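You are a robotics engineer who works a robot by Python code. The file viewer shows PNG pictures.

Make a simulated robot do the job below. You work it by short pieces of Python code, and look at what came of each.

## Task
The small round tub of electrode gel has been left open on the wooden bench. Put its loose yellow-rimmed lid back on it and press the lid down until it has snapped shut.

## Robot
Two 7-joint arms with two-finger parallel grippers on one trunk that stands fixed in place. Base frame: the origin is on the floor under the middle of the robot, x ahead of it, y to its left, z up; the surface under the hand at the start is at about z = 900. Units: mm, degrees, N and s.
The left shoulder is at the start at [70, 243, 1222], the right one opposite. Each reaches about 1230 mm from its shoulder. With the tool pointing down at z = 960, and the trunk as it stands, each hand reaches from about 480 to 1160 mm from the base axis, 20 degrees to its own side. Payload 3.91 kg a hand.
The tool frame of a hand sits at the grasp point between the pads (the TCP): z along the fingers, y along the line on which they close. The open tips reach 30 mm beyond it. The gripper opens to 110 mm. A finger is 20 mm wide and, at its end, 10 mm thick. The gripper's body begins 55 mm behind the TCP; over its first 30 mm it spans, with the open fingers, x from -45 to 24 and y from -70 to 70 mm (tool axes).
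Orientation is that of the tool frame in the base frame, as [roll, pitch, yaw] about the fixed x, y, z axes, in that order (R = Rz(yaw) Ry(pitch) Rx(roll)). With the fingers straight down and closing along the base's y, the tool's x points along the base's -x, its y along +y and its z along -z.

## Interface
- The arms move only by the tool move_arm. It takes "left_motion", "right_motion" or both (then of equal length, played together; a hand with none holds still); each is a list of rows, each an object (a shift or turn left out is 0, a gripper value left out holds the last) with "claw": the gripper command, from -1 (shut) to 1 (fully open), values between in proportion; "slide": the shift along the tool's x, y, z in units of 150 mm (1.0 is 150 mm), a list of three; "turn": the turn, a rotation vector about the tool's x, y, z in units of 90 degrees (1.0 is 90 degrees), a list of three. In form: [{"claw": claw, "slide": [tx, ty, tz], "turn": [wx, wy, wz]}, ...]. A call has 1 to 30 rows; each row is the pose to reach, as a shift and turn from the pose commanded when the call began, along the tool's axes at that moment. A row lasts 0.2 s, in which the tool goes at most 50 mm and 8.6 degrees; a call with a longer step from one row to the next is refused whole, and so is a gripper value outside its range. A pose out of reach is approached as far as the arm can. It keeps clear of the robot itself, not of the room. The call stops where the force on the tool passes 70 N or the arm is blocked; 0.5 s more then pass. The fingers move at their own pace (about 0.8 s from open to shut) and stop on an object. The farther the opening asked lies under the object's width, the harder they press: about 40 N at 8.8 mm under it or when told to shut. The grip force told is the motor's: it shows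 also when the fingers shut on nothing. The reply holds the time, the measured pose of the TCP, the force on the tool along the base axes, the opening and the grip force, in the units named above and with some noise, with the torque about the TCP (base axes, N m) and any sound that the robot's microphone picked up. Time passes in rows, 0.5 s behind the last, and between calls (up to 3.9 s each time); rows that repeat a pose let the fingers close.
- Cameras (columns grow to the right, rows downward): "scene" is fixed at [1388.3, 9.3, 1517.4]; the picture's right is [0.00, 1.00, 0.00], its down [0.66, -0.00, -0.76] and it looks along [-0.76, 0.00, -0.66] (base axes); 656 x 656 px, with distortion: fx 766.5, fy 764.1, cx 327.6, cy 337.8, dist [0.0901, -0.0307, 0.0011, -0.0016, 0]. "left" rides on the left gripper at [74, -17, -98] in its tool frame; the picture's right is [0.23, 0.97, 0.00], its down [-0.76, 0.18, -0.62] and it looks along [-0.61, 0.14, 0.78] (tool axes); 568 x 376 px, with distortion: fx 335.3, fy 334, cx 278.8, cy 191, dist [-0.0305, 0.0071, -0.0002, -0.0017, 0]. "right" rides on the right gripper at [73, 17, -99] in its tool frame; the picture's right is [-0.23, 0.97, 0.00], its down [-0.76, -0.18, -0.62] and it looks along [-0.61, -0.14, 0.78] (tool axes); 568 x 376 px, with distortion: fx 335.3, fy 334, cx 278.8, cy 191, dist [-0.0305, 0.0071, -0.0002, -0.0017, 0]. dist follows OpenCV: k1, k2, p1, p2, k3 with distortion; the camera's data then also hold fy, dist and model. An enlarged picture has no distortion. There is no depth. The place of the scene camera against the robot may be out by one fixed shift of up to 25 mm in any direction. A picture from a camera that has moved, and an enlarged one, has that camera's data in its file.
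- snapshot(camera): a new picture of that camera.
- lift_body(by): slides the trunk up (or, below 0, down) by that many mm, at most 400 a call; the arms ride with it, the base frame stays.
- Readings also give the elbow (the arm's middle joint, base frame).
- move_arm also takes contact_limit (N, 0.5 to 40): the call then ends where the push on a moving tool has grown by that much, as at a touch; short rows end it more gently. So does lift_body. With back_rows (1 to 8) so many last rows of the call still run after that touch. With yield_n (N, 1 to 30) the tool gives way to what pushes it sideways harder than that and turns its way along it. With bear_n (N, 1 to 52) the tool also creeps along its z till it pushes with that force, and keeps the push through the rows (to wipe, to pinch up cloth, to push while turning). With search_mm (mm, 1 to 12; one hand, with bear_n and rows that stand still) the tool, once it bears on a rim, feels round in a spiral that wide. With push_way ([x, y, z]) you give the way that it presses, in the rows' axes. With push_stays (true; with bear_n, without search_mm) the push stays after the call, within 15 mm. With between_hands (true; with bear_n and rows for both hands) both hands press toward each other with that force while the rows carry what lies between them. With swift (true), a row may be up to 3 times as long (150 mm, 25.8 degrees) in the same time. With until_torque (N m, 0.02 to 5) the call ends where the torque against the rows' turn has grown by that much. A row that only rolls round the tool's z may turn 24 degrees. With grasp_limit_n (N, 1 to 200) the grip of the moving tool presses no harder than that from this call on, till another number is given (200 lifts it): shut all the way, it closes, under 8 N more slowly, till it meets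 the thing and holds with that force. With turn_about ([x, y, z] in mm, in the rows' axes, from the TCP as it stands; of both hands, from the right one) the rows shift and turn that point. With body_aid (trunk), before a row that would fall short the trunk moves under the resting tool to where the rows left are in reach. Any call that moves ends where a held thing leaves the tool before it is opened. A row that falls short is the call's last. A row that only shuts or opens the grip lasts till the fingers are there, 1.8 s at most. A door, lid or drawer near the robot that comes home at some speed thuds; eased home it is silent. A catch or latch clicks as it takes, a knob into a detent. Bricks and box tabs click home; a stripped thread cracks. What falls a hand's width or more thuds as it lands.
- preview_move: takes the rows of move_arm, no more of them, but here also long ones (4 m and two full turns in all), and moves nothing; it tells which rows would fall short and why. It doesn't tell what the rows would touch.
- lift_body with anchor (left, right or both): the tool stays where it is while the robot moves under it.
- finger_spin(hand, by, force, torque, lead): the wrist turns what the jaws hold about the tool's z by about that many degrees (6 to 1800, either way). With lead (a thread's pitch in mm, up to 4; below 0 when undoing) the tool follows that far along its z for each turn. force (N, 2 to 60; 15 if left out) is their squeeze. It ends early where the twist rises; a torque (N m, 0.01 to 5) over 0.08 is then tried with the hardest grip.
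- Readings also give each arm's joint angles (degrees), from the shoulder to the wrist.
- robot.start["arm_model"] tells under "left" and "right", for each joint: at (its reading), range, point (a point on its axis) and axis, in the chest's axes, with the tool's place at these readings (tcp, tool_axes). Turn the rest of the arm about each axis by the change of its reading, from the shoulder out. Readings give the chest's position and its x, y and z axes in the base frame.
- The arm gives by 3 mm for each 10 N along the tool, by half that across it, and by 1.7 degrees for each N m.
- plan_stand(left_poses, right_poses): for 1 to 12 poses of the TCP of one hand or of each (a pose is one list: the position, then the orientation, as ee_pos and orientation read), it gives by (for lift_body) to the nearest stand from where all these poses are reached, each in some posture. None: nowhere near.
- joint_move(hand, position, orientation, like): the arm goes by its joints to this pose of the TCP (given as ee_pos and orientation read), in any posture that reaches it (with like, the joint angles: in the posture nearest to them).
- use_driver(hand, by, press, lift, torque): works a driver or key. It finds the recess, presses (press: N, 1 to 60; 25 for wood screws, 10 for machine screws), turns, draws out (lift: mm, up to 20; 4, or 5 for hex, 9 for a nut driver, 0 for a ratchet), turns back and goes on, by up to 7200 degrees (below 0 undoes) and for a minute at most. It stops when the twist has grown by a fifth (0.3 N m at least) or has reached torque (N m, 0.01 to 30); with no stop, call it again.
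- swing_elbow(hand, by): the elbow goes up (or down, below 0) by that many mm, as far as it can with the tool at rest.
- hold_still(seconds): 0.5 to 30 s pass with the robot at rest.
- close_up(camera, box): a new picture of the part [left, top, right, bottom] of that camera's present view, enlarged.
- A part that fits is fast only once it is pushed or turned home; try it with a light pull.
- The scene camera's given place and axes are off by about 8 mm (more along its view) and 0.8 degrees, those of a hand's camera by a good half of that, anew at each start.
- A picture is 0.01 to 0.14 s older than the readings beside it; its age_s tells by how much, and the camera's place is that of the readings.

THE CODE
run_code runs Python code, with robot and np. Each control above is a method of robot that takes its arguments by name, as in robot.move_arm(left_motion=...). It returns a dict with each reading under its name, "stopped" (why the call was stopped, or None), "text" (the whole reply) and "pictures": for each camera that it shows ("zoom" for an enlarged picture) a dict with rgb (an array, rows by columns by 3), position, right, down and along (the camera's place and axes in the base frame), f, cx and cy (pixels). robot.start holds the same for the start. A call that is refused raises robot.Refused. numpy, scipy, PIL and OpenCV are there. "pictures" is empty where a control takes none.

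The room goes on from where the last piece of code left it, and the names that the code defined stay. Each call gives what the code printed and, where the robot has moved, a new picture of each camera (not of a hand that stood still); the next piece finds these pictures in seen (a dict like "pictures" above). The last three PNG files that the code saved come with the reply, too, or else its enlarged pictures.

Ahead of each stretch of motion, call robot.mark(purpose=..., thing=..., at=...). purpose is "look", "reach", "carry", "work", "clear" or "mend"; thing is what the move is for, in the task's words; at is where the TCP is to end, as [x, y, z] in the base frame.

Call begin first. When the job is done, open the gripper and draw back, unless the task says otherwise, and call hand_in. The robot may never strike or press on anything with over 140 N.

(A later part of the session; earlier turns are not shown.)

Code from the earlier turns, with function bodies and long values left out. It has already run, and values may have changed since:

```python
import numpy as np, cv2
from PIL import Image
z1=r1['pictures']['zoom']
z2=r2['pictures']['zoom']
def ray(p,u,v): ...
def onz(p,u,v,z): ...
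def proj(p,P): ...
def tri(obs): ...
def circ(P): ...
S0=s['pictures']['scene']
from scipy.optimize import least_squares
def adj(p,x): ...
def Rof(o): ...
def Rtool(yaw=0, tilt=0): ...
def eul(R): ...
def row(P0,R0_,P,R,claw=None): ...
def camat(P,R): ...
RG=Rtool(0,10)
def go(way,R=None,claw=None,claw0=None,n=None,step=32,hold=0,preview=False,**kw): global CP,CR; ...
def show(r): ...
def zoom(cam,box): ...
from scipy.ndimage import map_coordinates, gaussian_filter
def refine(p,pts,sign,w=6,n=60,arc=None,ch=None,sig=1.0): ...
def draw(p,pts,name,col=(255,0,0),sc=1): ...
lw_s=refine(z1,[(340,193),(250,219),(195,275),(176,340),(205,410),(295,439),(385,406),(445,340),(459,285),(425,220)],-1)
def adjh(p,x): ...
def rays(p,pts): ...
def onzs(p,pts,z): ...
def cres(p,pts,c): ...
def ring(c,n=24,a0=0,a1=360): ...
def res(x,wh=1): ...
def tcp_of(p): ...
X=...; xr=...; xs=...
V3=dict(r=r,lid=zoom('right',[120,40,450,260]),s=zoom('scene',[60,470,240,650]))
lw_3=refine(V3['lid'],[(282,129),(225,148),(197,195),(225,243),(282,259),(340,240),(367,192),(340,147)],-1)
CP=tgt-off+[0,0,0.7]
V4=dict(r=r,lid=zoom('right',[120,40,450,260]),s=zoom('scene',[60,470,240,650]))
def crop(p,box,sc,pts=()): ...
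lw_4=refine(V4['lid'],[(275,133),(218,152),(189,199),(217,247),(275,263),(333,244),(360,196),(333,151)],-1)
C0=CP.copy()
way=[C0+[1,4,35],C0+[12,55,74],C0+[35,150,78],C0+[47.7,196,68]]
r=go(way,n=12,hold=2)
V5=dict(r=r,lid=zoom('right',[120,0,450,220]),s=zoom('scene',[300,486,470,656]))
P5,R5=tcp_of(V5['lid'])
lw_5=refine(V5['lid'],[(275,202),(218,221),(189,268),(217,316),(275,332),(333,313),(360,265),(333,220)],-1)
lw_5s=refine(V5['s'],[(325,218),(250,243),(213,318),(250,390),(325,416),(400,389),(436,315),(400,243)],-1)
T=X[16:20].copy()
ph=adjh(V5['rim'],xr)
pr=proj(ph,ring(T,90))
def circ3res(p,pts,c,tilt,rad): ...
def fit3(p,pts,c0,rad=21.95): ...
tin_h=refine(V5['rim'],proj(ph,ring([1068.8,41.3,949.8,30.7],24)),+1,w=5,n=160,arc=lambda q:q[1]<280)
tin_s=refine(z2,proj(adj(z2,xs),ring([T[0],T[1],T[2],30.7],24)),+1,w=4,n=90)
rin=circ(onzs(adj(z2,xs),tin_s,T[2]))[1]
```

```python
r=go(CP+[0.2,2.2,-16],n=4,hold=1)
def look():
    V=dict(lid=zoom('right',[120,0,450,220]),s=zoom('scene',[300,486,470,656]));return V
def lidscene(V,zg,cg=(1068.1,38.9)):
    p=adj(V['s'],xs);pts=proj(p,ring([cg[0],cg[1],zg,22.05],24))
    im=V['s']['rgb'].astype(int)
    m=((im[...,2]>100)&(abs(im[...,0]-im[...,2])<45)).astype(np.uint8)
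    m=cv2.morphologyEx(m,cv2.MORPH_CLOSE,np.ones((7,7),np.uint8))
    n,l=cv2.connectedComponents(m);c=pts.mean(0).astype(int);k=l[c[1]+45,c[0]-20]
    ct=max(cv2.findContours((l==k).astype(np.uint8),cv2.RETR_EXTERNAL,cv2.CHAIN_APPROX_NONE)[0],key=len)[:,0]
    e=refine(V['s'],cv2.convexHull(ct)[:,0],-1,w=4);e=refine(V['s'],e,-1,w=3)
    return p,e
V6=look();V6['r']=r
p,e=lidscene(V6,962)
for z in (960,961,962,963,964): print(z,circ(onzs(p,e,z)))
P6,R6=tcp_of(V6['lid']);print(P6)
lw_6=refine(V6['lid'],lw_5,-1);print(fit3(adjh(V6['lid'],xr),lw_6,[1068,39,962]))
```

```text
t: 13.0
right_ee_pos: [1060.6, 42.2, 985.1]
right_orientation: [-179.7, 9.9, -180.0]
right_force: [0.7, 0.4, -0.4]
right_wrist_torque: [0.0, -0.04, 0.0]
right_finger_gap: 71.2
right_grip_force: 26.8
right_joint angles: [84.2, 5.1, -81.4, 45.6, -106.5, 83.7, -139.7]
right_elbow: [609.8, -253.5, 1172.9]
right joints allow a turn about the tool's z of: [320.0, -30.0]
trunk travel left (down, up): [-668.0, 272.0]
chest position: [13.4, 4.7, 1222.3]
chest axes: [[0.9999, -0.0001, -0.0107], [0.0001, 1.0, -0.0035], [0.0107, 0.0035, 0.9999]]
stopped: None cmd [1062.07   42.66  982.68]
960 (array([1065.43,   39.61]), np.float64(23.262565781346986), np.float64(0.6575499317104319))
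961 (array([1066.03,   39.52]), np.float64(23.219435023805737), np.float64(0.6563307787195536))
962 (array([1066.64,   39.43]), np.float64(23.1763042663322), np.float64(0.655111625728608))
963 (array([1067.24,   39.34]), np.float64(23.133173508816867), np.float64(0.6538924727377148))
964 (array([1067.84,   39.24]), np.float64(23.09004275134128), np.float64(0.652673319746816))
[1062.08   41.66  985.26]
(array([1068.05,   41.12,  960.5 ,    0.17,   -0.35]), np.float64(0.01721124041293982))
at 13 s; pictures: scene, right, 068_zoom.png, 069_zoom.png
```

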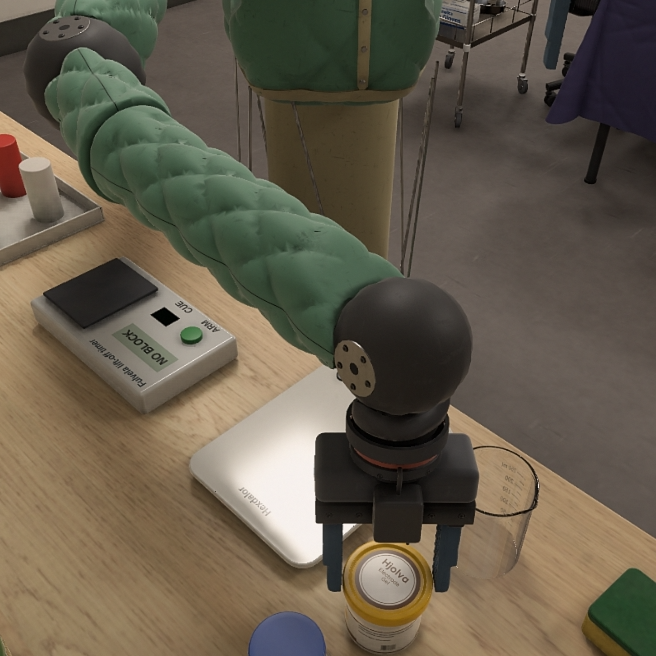

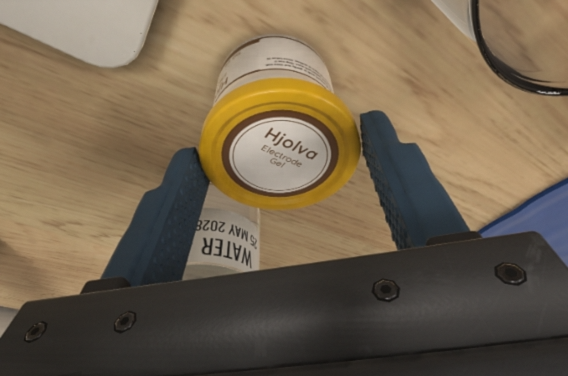

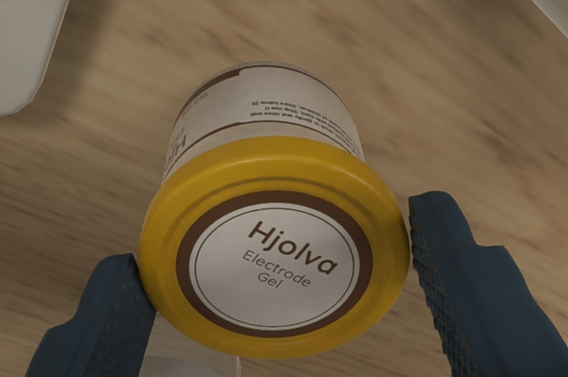

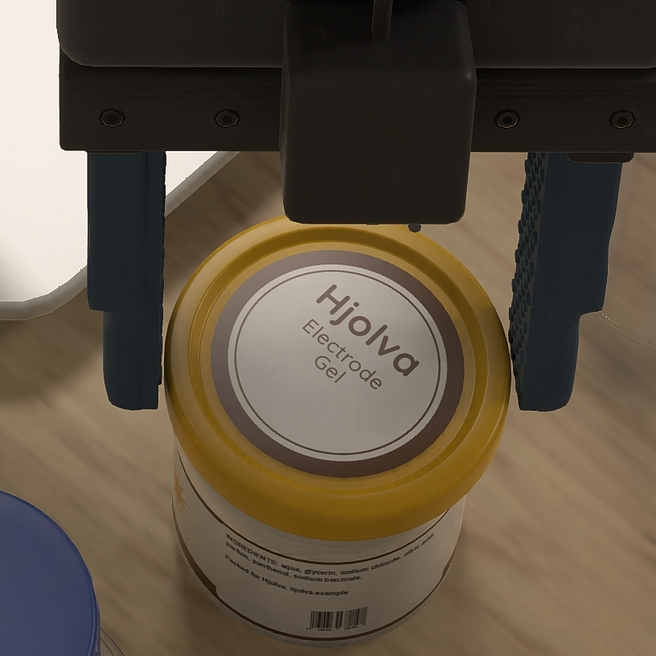

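```python
def lidscene(V,c_px):
    p=adj(V['s'],xs);e=(lw_5s-lw_5s.mean(0))*0.98+c_px
    e=refine(V['s'],e,-1,w=5,sig=1.6);e=refine(V['s'],e,-1,w=3);return p,e
p,e=lidscene(V6,[337,362])
for z in (961,962,963): print(z,circ(onzs(p,e,z)))
# tub's label line seen by the hand camera, before and now
V6['rim']=zoom('right',[200,5,380,125])
def darkline(p,pts,w=4):
    g=gaussian_filter(p['rgb'].astype(float).mean(2),0.8);pts=np.array(pts,float)
    co=np.polyfit(pts[:,0],pts[:,1],4);out=[]
    for u in np.linspace(pts[0,0],pts[-1,0],40):
        v=np.polyval(co,u);ss=np.arange(-w,w,.1);val=map_coordinates(g,[v+ss,u+0*ss],order=3);out.append((u,v+ss[np.argmax(np.gradient(val))]))
    return np.array(out)
l5=darkline(V5['rim'],np.array([(200,445),(250,385),(330,327),(420,291),(520,281),(620,293),(700,323),(780,382),(830,440)])/2)
tb5=np.array([1068.64+0.2,39.22+2.2])
f=least_squares(lambda x:cres(ph,l5,np.r_[tb5,x[0],31.7]),[938.]);zl_=f.x[0];print('line z',zl_,f.fun.std())
f=least_squares(lambda x:cres(ph,l5,np.r_[x,zl_,31.7]),tb5);b5=f.x-tb5;print(b5,f.fun.std())
p6=adjh(V6['rim'],xr)
g6=proj(p6,ring([1068.05,40.3,zl_-1.5,31.7],9,135,235));g6=g6[np.argsort(g6[:,0])]
l6=darkline(V6['rim'],g6,w=5);draw(V6['rim'],l6,'a.png',sc=2)
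for dz in (-1,0,1):
    f=least_squares(lambda x:cres(p6,l6,np.r_[x,zl_-1.3-dz,31.7]),tb5);print(962+dz,'tub-lid',f.x-b5-[1068.05,41.12],f.fun.std())
```

```text
961 (array([1067.63,   40.35]), np.float64(22.062762546434683), np.float64(0.04773884683552126))
962 (array([1068.23,   40.26]), np.float64(22.02178034078815), np.float64(0.04765017057685745))
963 (array([1068.83,   40.17]), np.float64(21.980798135118558), np.float64(0.047561494318189984))
line z 941.3325991503718 0.2337523276475873
[-0.03 -0.21] 0.2162522411678506
961 tub-lid [-0.2  0.1] 0.3744318185992296
962 tub-lid [ 0.28 -0.04] 0.38945953319144555
963 tub-lid [ 0.76 -0.18] 0.40562288399595103
at 13 s; pictures: a.png
```

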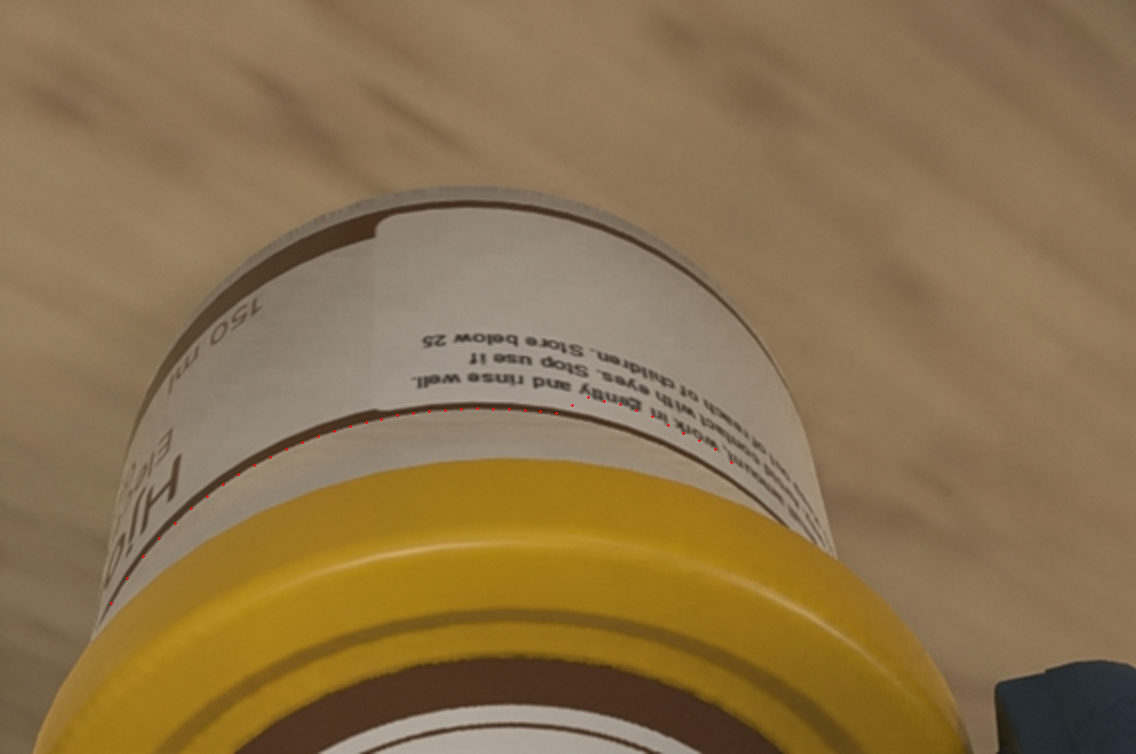

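```python
l6=darkline(V6['rim'],np.array([(125,580),(175,523),(240,474),(320,434),(400,413),(480,408),(560,415),(640,436),(710,470),(770,513)])/2,w=2.5)
l5=darkline(V5['rim'],np.array([(200,447),(250,391),(330,330),(420,293),(520,281),(620,293),(700,324),(780,382),(830,440)])/2,w=2.5)
f=least_squares(lambda x:cres(ph,l5,np.r_[tb5,x[0],31.7]),[938.]);zl_=f.x[0]
f=least_squares(lambda x:cres(ph,l5,np.r_[x,zl_,31.7]),tb5);b5=f.x-tb5;print(zl_,b5,f.fun.std())
f=least_squares(lambda x:cres(p6,l6,np.r_[x,zl_-1.3,31.7]),tb5);d6=f.x-b5-[1068.05,41.12];print(d6,f.fun.std())
if abs(d6[0])<1 and -2.2<d6[1]<-0.5:
    r=go([CP+[0,-1.0,-2],CP+[0,-1.0,-14]],n=10,contact_limit=6)
    V7=look();V7['r']=r
```

```text
941.5856304294771 [ 0.   -0.14] 0.4492769426946309
[ 0.46 -1.47] 0.14031121314219788
t: 14.9
right_ee_pos: [1060.5, 40.9, 975.2]
right_orientation: [-179.7, 9.9, -180.0]
right_force: [-0.3, 0.4, 0.7]
right_wrist_torque: [-0.05, -0.02, -0.01]
right_finger_gap: 71.2
right_grip_force: 27.1
right_joint angles: [83.8, 5.2, -81.6, 45.7, -106.6, 83.2, -139.6]
right_elbow: [610.5, -253.8, 1168.5]
right joints allow a turn about the tool's z of: [320.0, -30.0]
trunk travel left (down, up): [-668.0, 272.0]
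chest position: [13.3, 4.7, 1222.2]
chest axes: [[0.9999, 0.0, -0.0107], [0.0, 1.0, -0.0034], [0.0107, 0.0034, 0.9999]]
stopped in row 7 (right hand): the force on the tool changed by as much as was asked; the commanded pose now lies on the row's line, as far along as the tool got
stopped: stopped in row 7 (right hand): the force on the tool changed by as much as was asked; the commanded pose now lies on the row's line, as far along as the tool got cmd [1060.5   40.9  975.2]
at 15 s; pictures: scene, right, 073_zoom.png, 074_zoom.png
```

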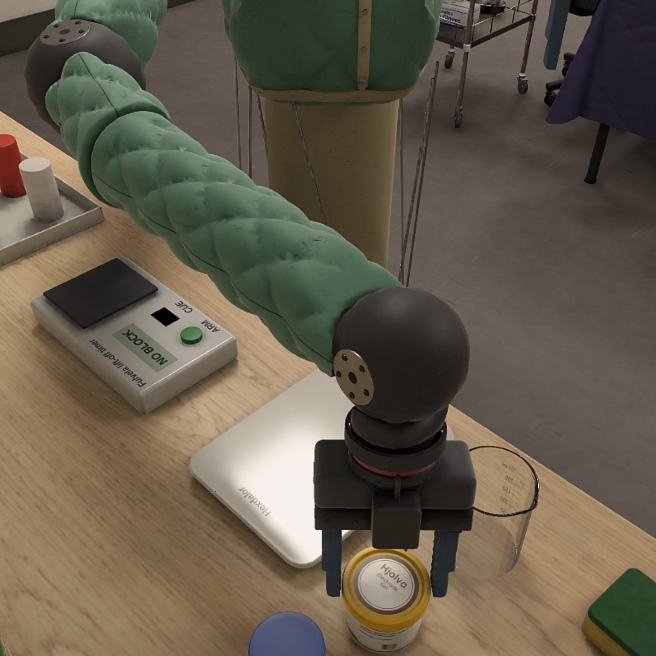

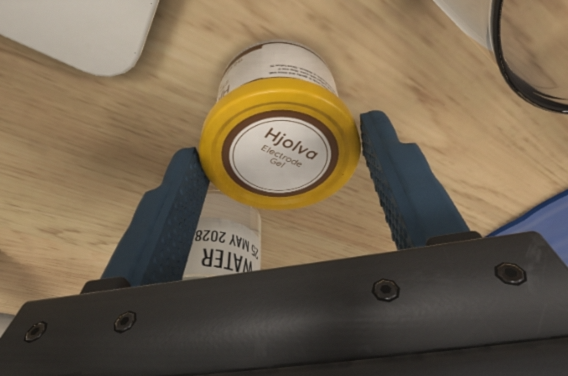

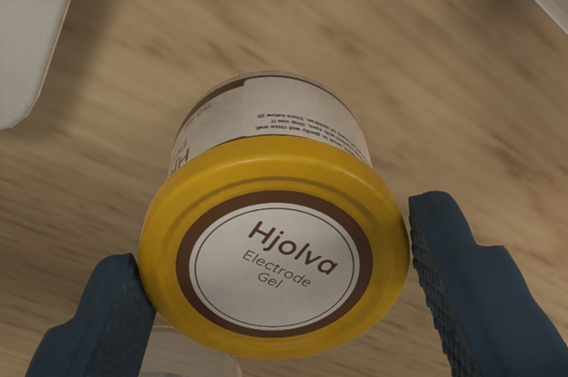

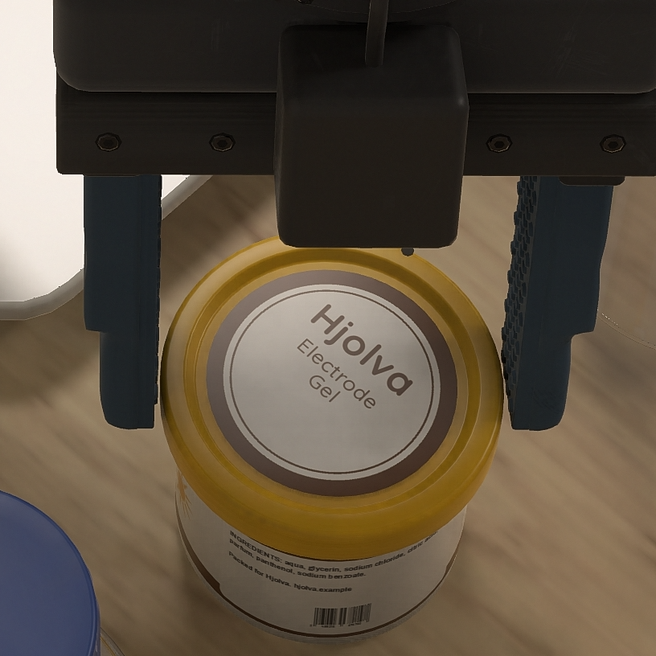

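```python
p,e=lidscene(V7,[332,383]);print('before',fit3(p,e,[1068,39,952]),circ(onzs(p,e,952)))
CR=RG.copy()
robot.mark(purpose='work',thing='press the lid down on the gel tub until it snaps',at=[1060.5,41,972])
r=go(CP+[0,0,-13],n=10,hold=2,claw=-1,contact_limit=38,grasp_limit_n=45)
V8=look();V8['r']=r
```

```text
before (array([1068.57,   39.46,  955.24,    0.07,   -0.52]), np.float64(0.012006400824671833)) (array([1066.65,   39.77]), np.float64(22.097440218114635), np.float64(0.04440710233118556))
t: 17.5
right_ee_pos: [1061.5, 41.3, 975.2]
right_orientation: [-179.8, 10.3, -180.0]
right_force: [0.7, -0.1, 24.0]
right_mean force: [1.06, 0.49, 23.45]
right_wrist_torque: [-0.1, -0.09, 0.0]
right_finger_gap: 70.9
right_grip_force: 39.4
right_joint angles: [83.7, 4.9, -81.9, 45.0, -106.7, 82.7, -140.0]
right_elbow: [609.0, -250.5, 1167.1]
right joints allow a turn about the tool's z of: [320.0, -30.0]
trunk travel left (down, up): [-668.0, 272.0]
chest position: [8.8, 3.3, 1223.0]
chest axes: [[1.0, -0.0001, -0.0077], [0.0, 1.0, -0.0034], [0.0077, 0.0034, 1.0]]
heard: snap
stopped: None cmd [1060.5   40.9  962.2]
at 18 s; pictures: scene, 077_zoom.png, 078_zoom.png
```

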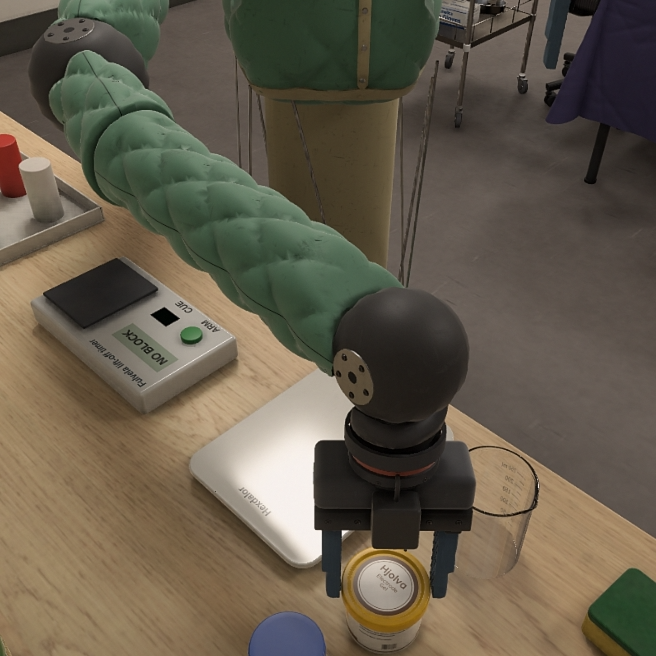

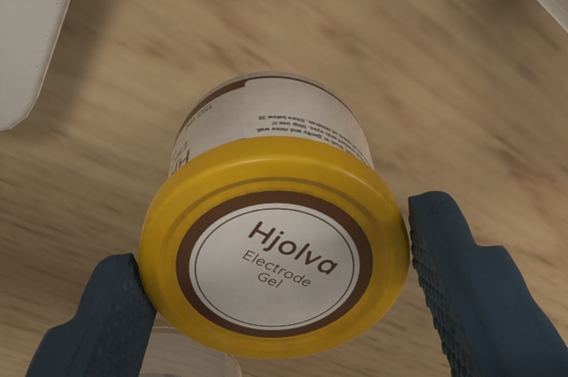

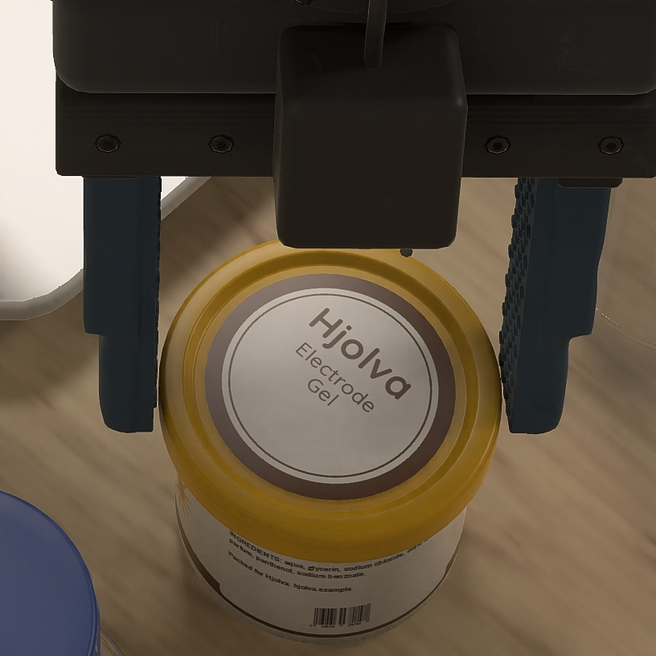

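```python
robot.mark(purpose='work',thing='light pull on the lid to check that it holds',at=[1060.5,41,980])
r=go(CP+[0,0,18],n=5,hold=3)
V9=look();V9['r']=r
```

```text
t: 20.2
right_ee_pos: [1057.8, 41.5, 981.7]
right_orientation: [-179.7, 9.8, -180.0]
right_force: [0.9, 0.3, -0.9]
right_mean force: [-0.02, -0.11, -1.2]
right_wrist_torque: [0.0, 0.0, -0.01]
right_finger_gap: 70.9
right_grip_force: 39.6
right_joint angles: [84.2, 5.4, -81.8, 46.3, -106.3, 83.6, -139.3]
right_elbow: [612.7, -256.3, 1174.9]
right joints allow a turn about the tool's z of: [320.0, -30.0]
trunk travel left (down, up): [-668.0, 272.0]
chest position: [13.6, 4.3, 1221.3]
chest axes: [[0.9999, 0.0, -0.0107], [0.0, 1.0, -0.0034], [0.0107, 0.0034, 0.9999]]
stopped: None cmd [1060.5   40.9  980.2]
at 20 s; pictures: scene, right, 081_zoom.png, 082_zoom.png
```

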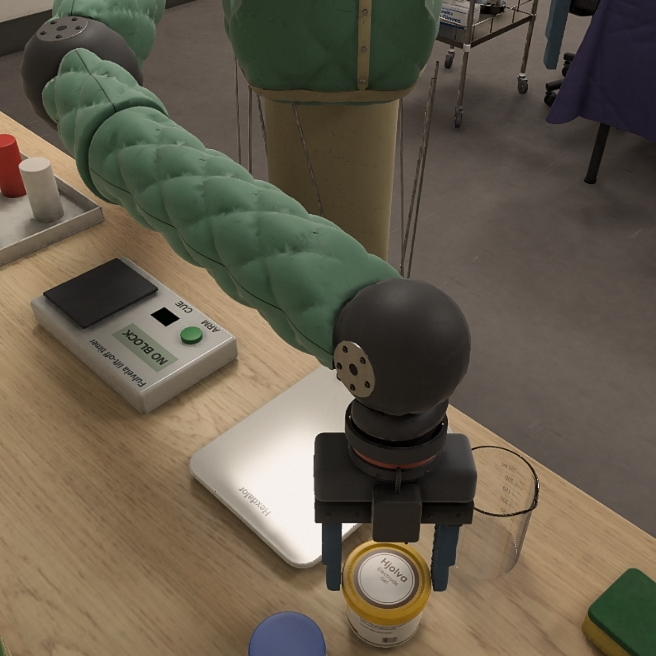

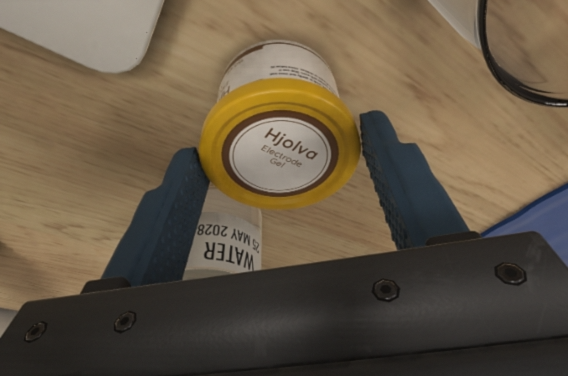

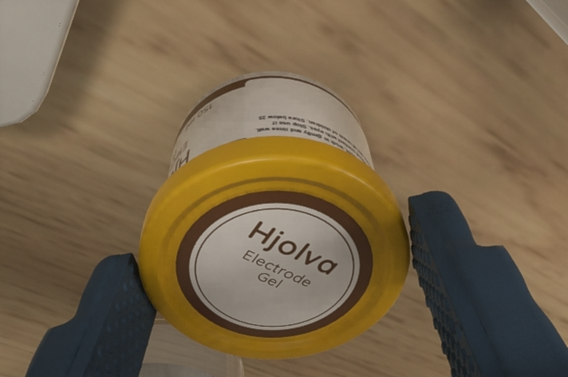

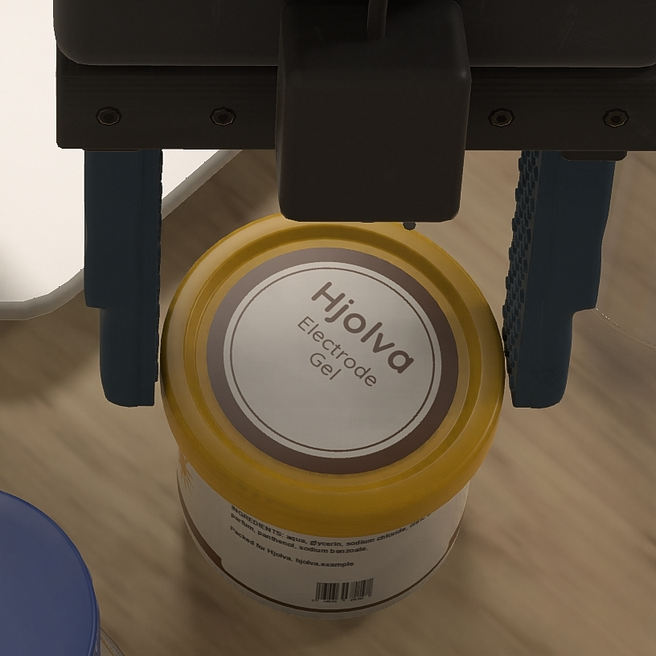

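```python
robot.mark(purpose='carry',thing='closed gel tub back onto the bench',at=[1060,41,975])
r=go([CP+[1.2,0,-4],CP+[1.2,0,-9]],n=6,contact_limit=3)
```

```text
t: 22.0
right_ee_pos: [1059.5, 40.0, 975.9]
right_orientation: [-179.7, 9.9, -180.0]
right_force: [-0.6, -0.2, 1.6]
right_wrist_torque: [-0.02, -0.05, 0.01]
right_finger_gap: 70.9
right_grip_force: 39.6
right_joint angles: [83.8, 5.4, -82.0, 46.1, -106.5, 83.2, -139.4]
right_elbow: [608.1, -258.0, 1169.0]
right joints allow a turn about the tool's z of: [320.0, -30.0]
trunk travel left (down, up): [-668.0, 272.0]
chest position: [13.5, 4.3, 1221.3]
chest axes: [[0.9999, -0.0001, -0.0106], [0.0, 1.0, -0.0034], [0.0106, 0.0034, 0.9999]]
stopped in row 6 (right hand): the force on the tool changed by as much as was asked; the commanded pose now lies on the row's line, as far along as the tool got
stopped: stopped in row 6 (right hand): the force on the tool changed by as much as was asked; the commanded pose now lies on the row's line, as far along as the tool got cmd [1059.5   40.   975.9]
at 22 s; pictures: scene, right
```

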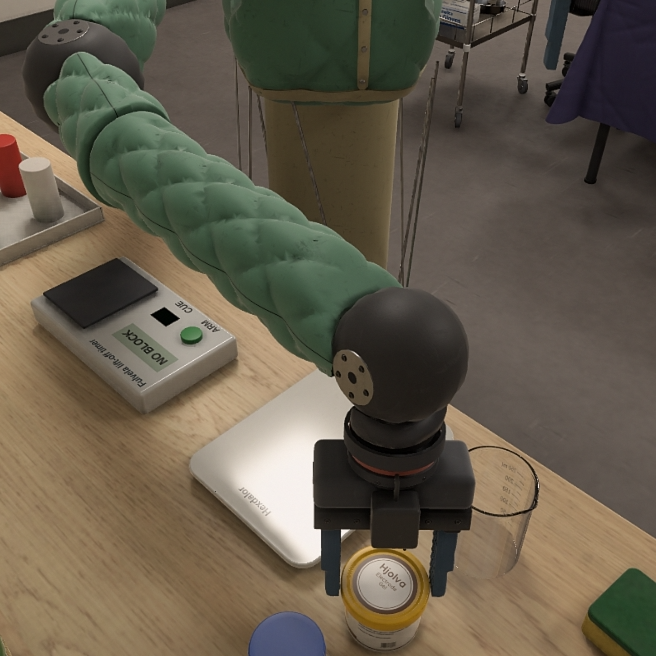

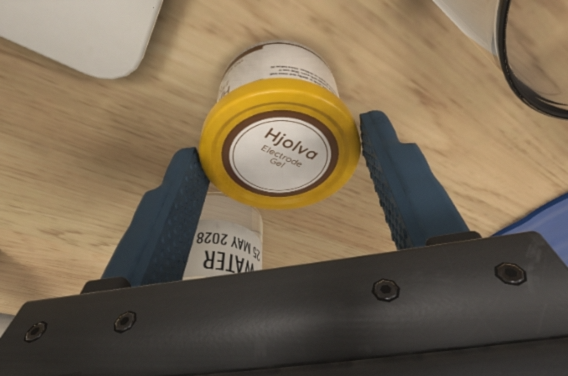

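```python
CR=RG.copy()
robot.mark(purpose='clear',thing='closed gel tub',at=[985,5,1100])
r=robot.move_arm(right_motion=[{'claw':0.68}]);print(r['right_finger_gap'],r['stopped'])
if r['right_finger_gap']>85:
    C0=CP.copy()
    r=go([C0+[-3,0,40],C0+[-25,-12,90],[985,5,1100]],n=7,claw=1.0,claw0=0.68)
    V10=dict(s=zoom('scene',[325,536,445,656]),h=zoom('right',[220,20,430,160]))
    fin=robot.snapshot(camera='scene')['pictures']['scene']
    Image.fromarray(V10['s']['rgb']).save('a.png');Image.fromarray(V10['h']['rgb']).save('b.png')
    Image.fromarray(np.hstack([S0['rgb'],fin['rgb']])).save('c.png')
```

```text
91.9 None
t: 24.6
right_ee_pos: [985.2, 8.5, 1099.4]
right_orientation: [-179.9, 10.2, -179.9]
right_force: [0.1, 0.0, 0.6]
right_wrist_torque: [0.02, -0.05, 0.0]
right_finger_gap: 110.0
right_grip_force: 0.0
right_joint angles: [89.3, 16.0, -79.8, 67.6, -102.8, 92.1, -129.7]
right_elbow: [600.8, -354.6, 1222.4]
right joints allow a turn about the tool's z of: [320.0, -40.0]
trunk travel left (down, up): [-668.0, 272.0]
chest position: [12.7, 3.3, 1222.5]
chest axes: [[0.9999, -0.0001, -0.0104], [0.0001, 1.0, -0.0028], [0.0104, 0.0028, 0.9999]]
stopped: None cmd [ 985.    5. 1100.]
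at 25 s; pictures: scene, right, a.png, b.png, c.png
```

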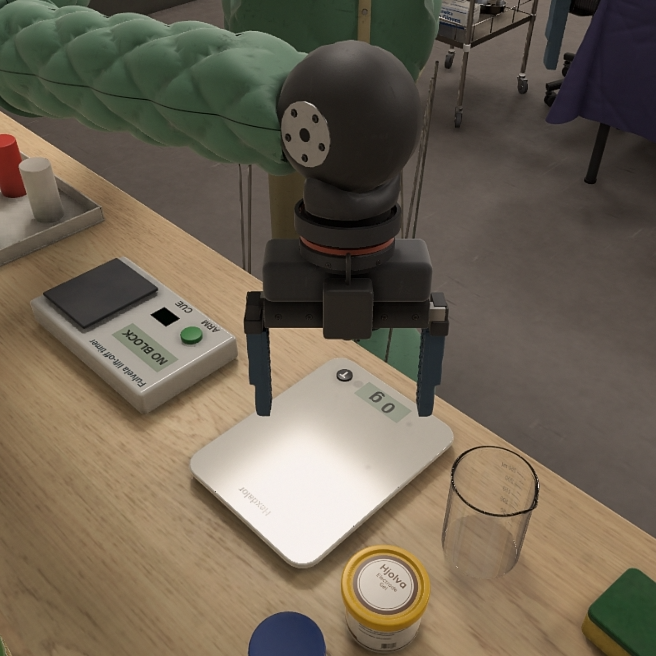

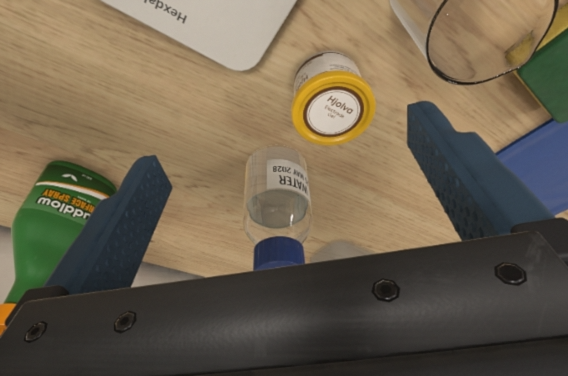

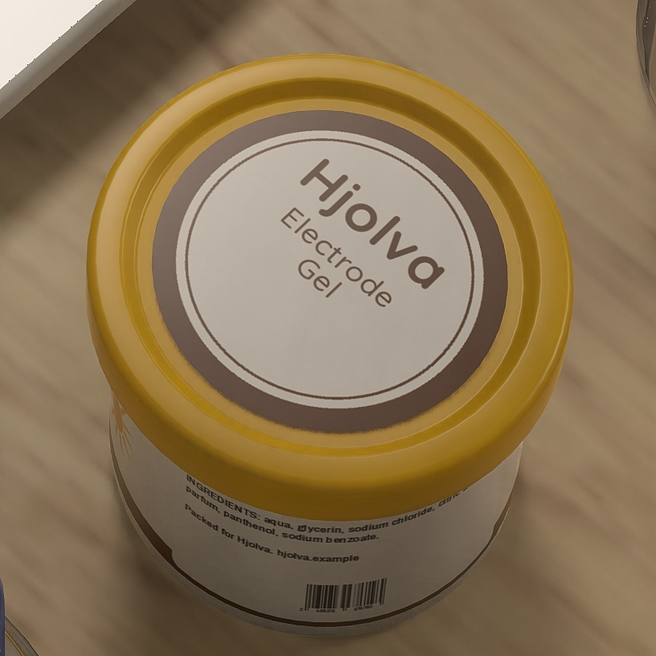

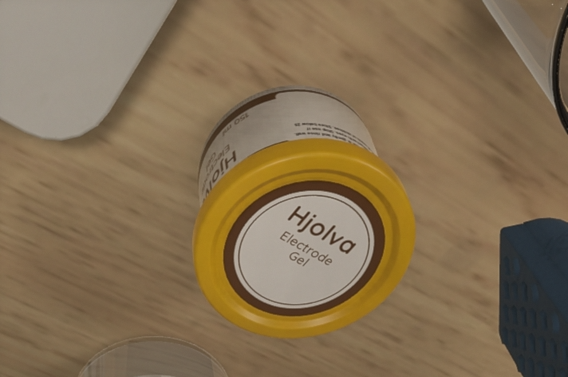

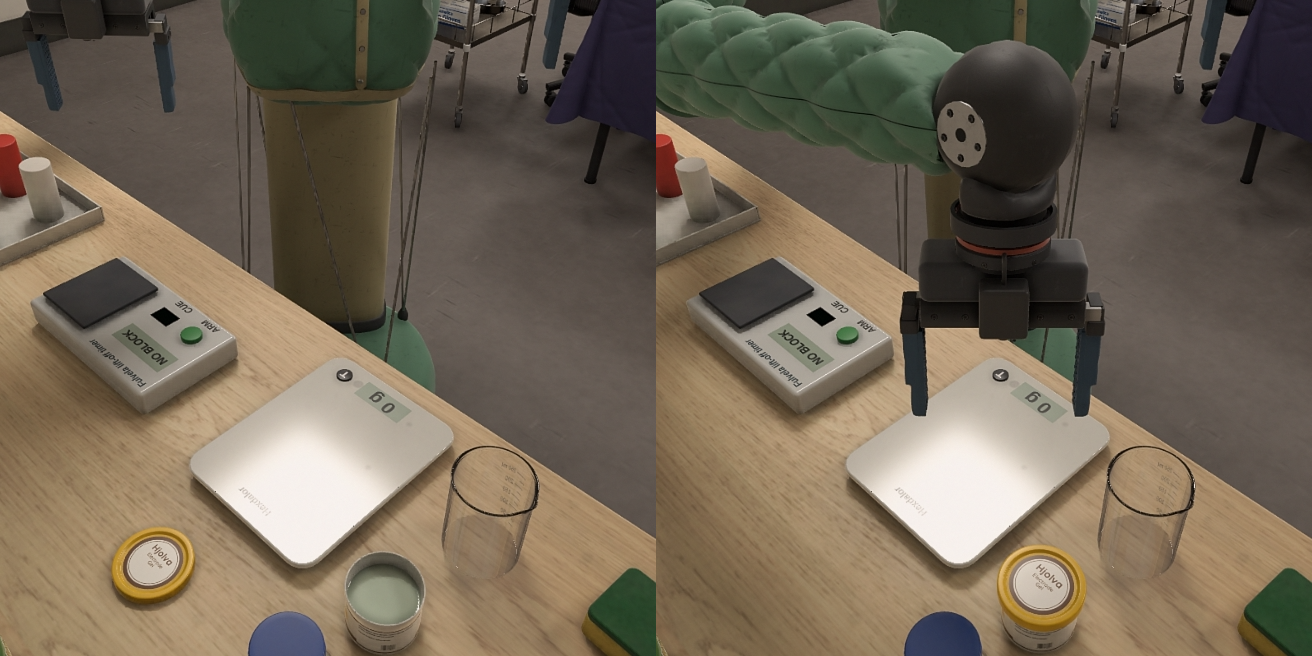

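Request:
hand_in()

```text
Handed in.
```

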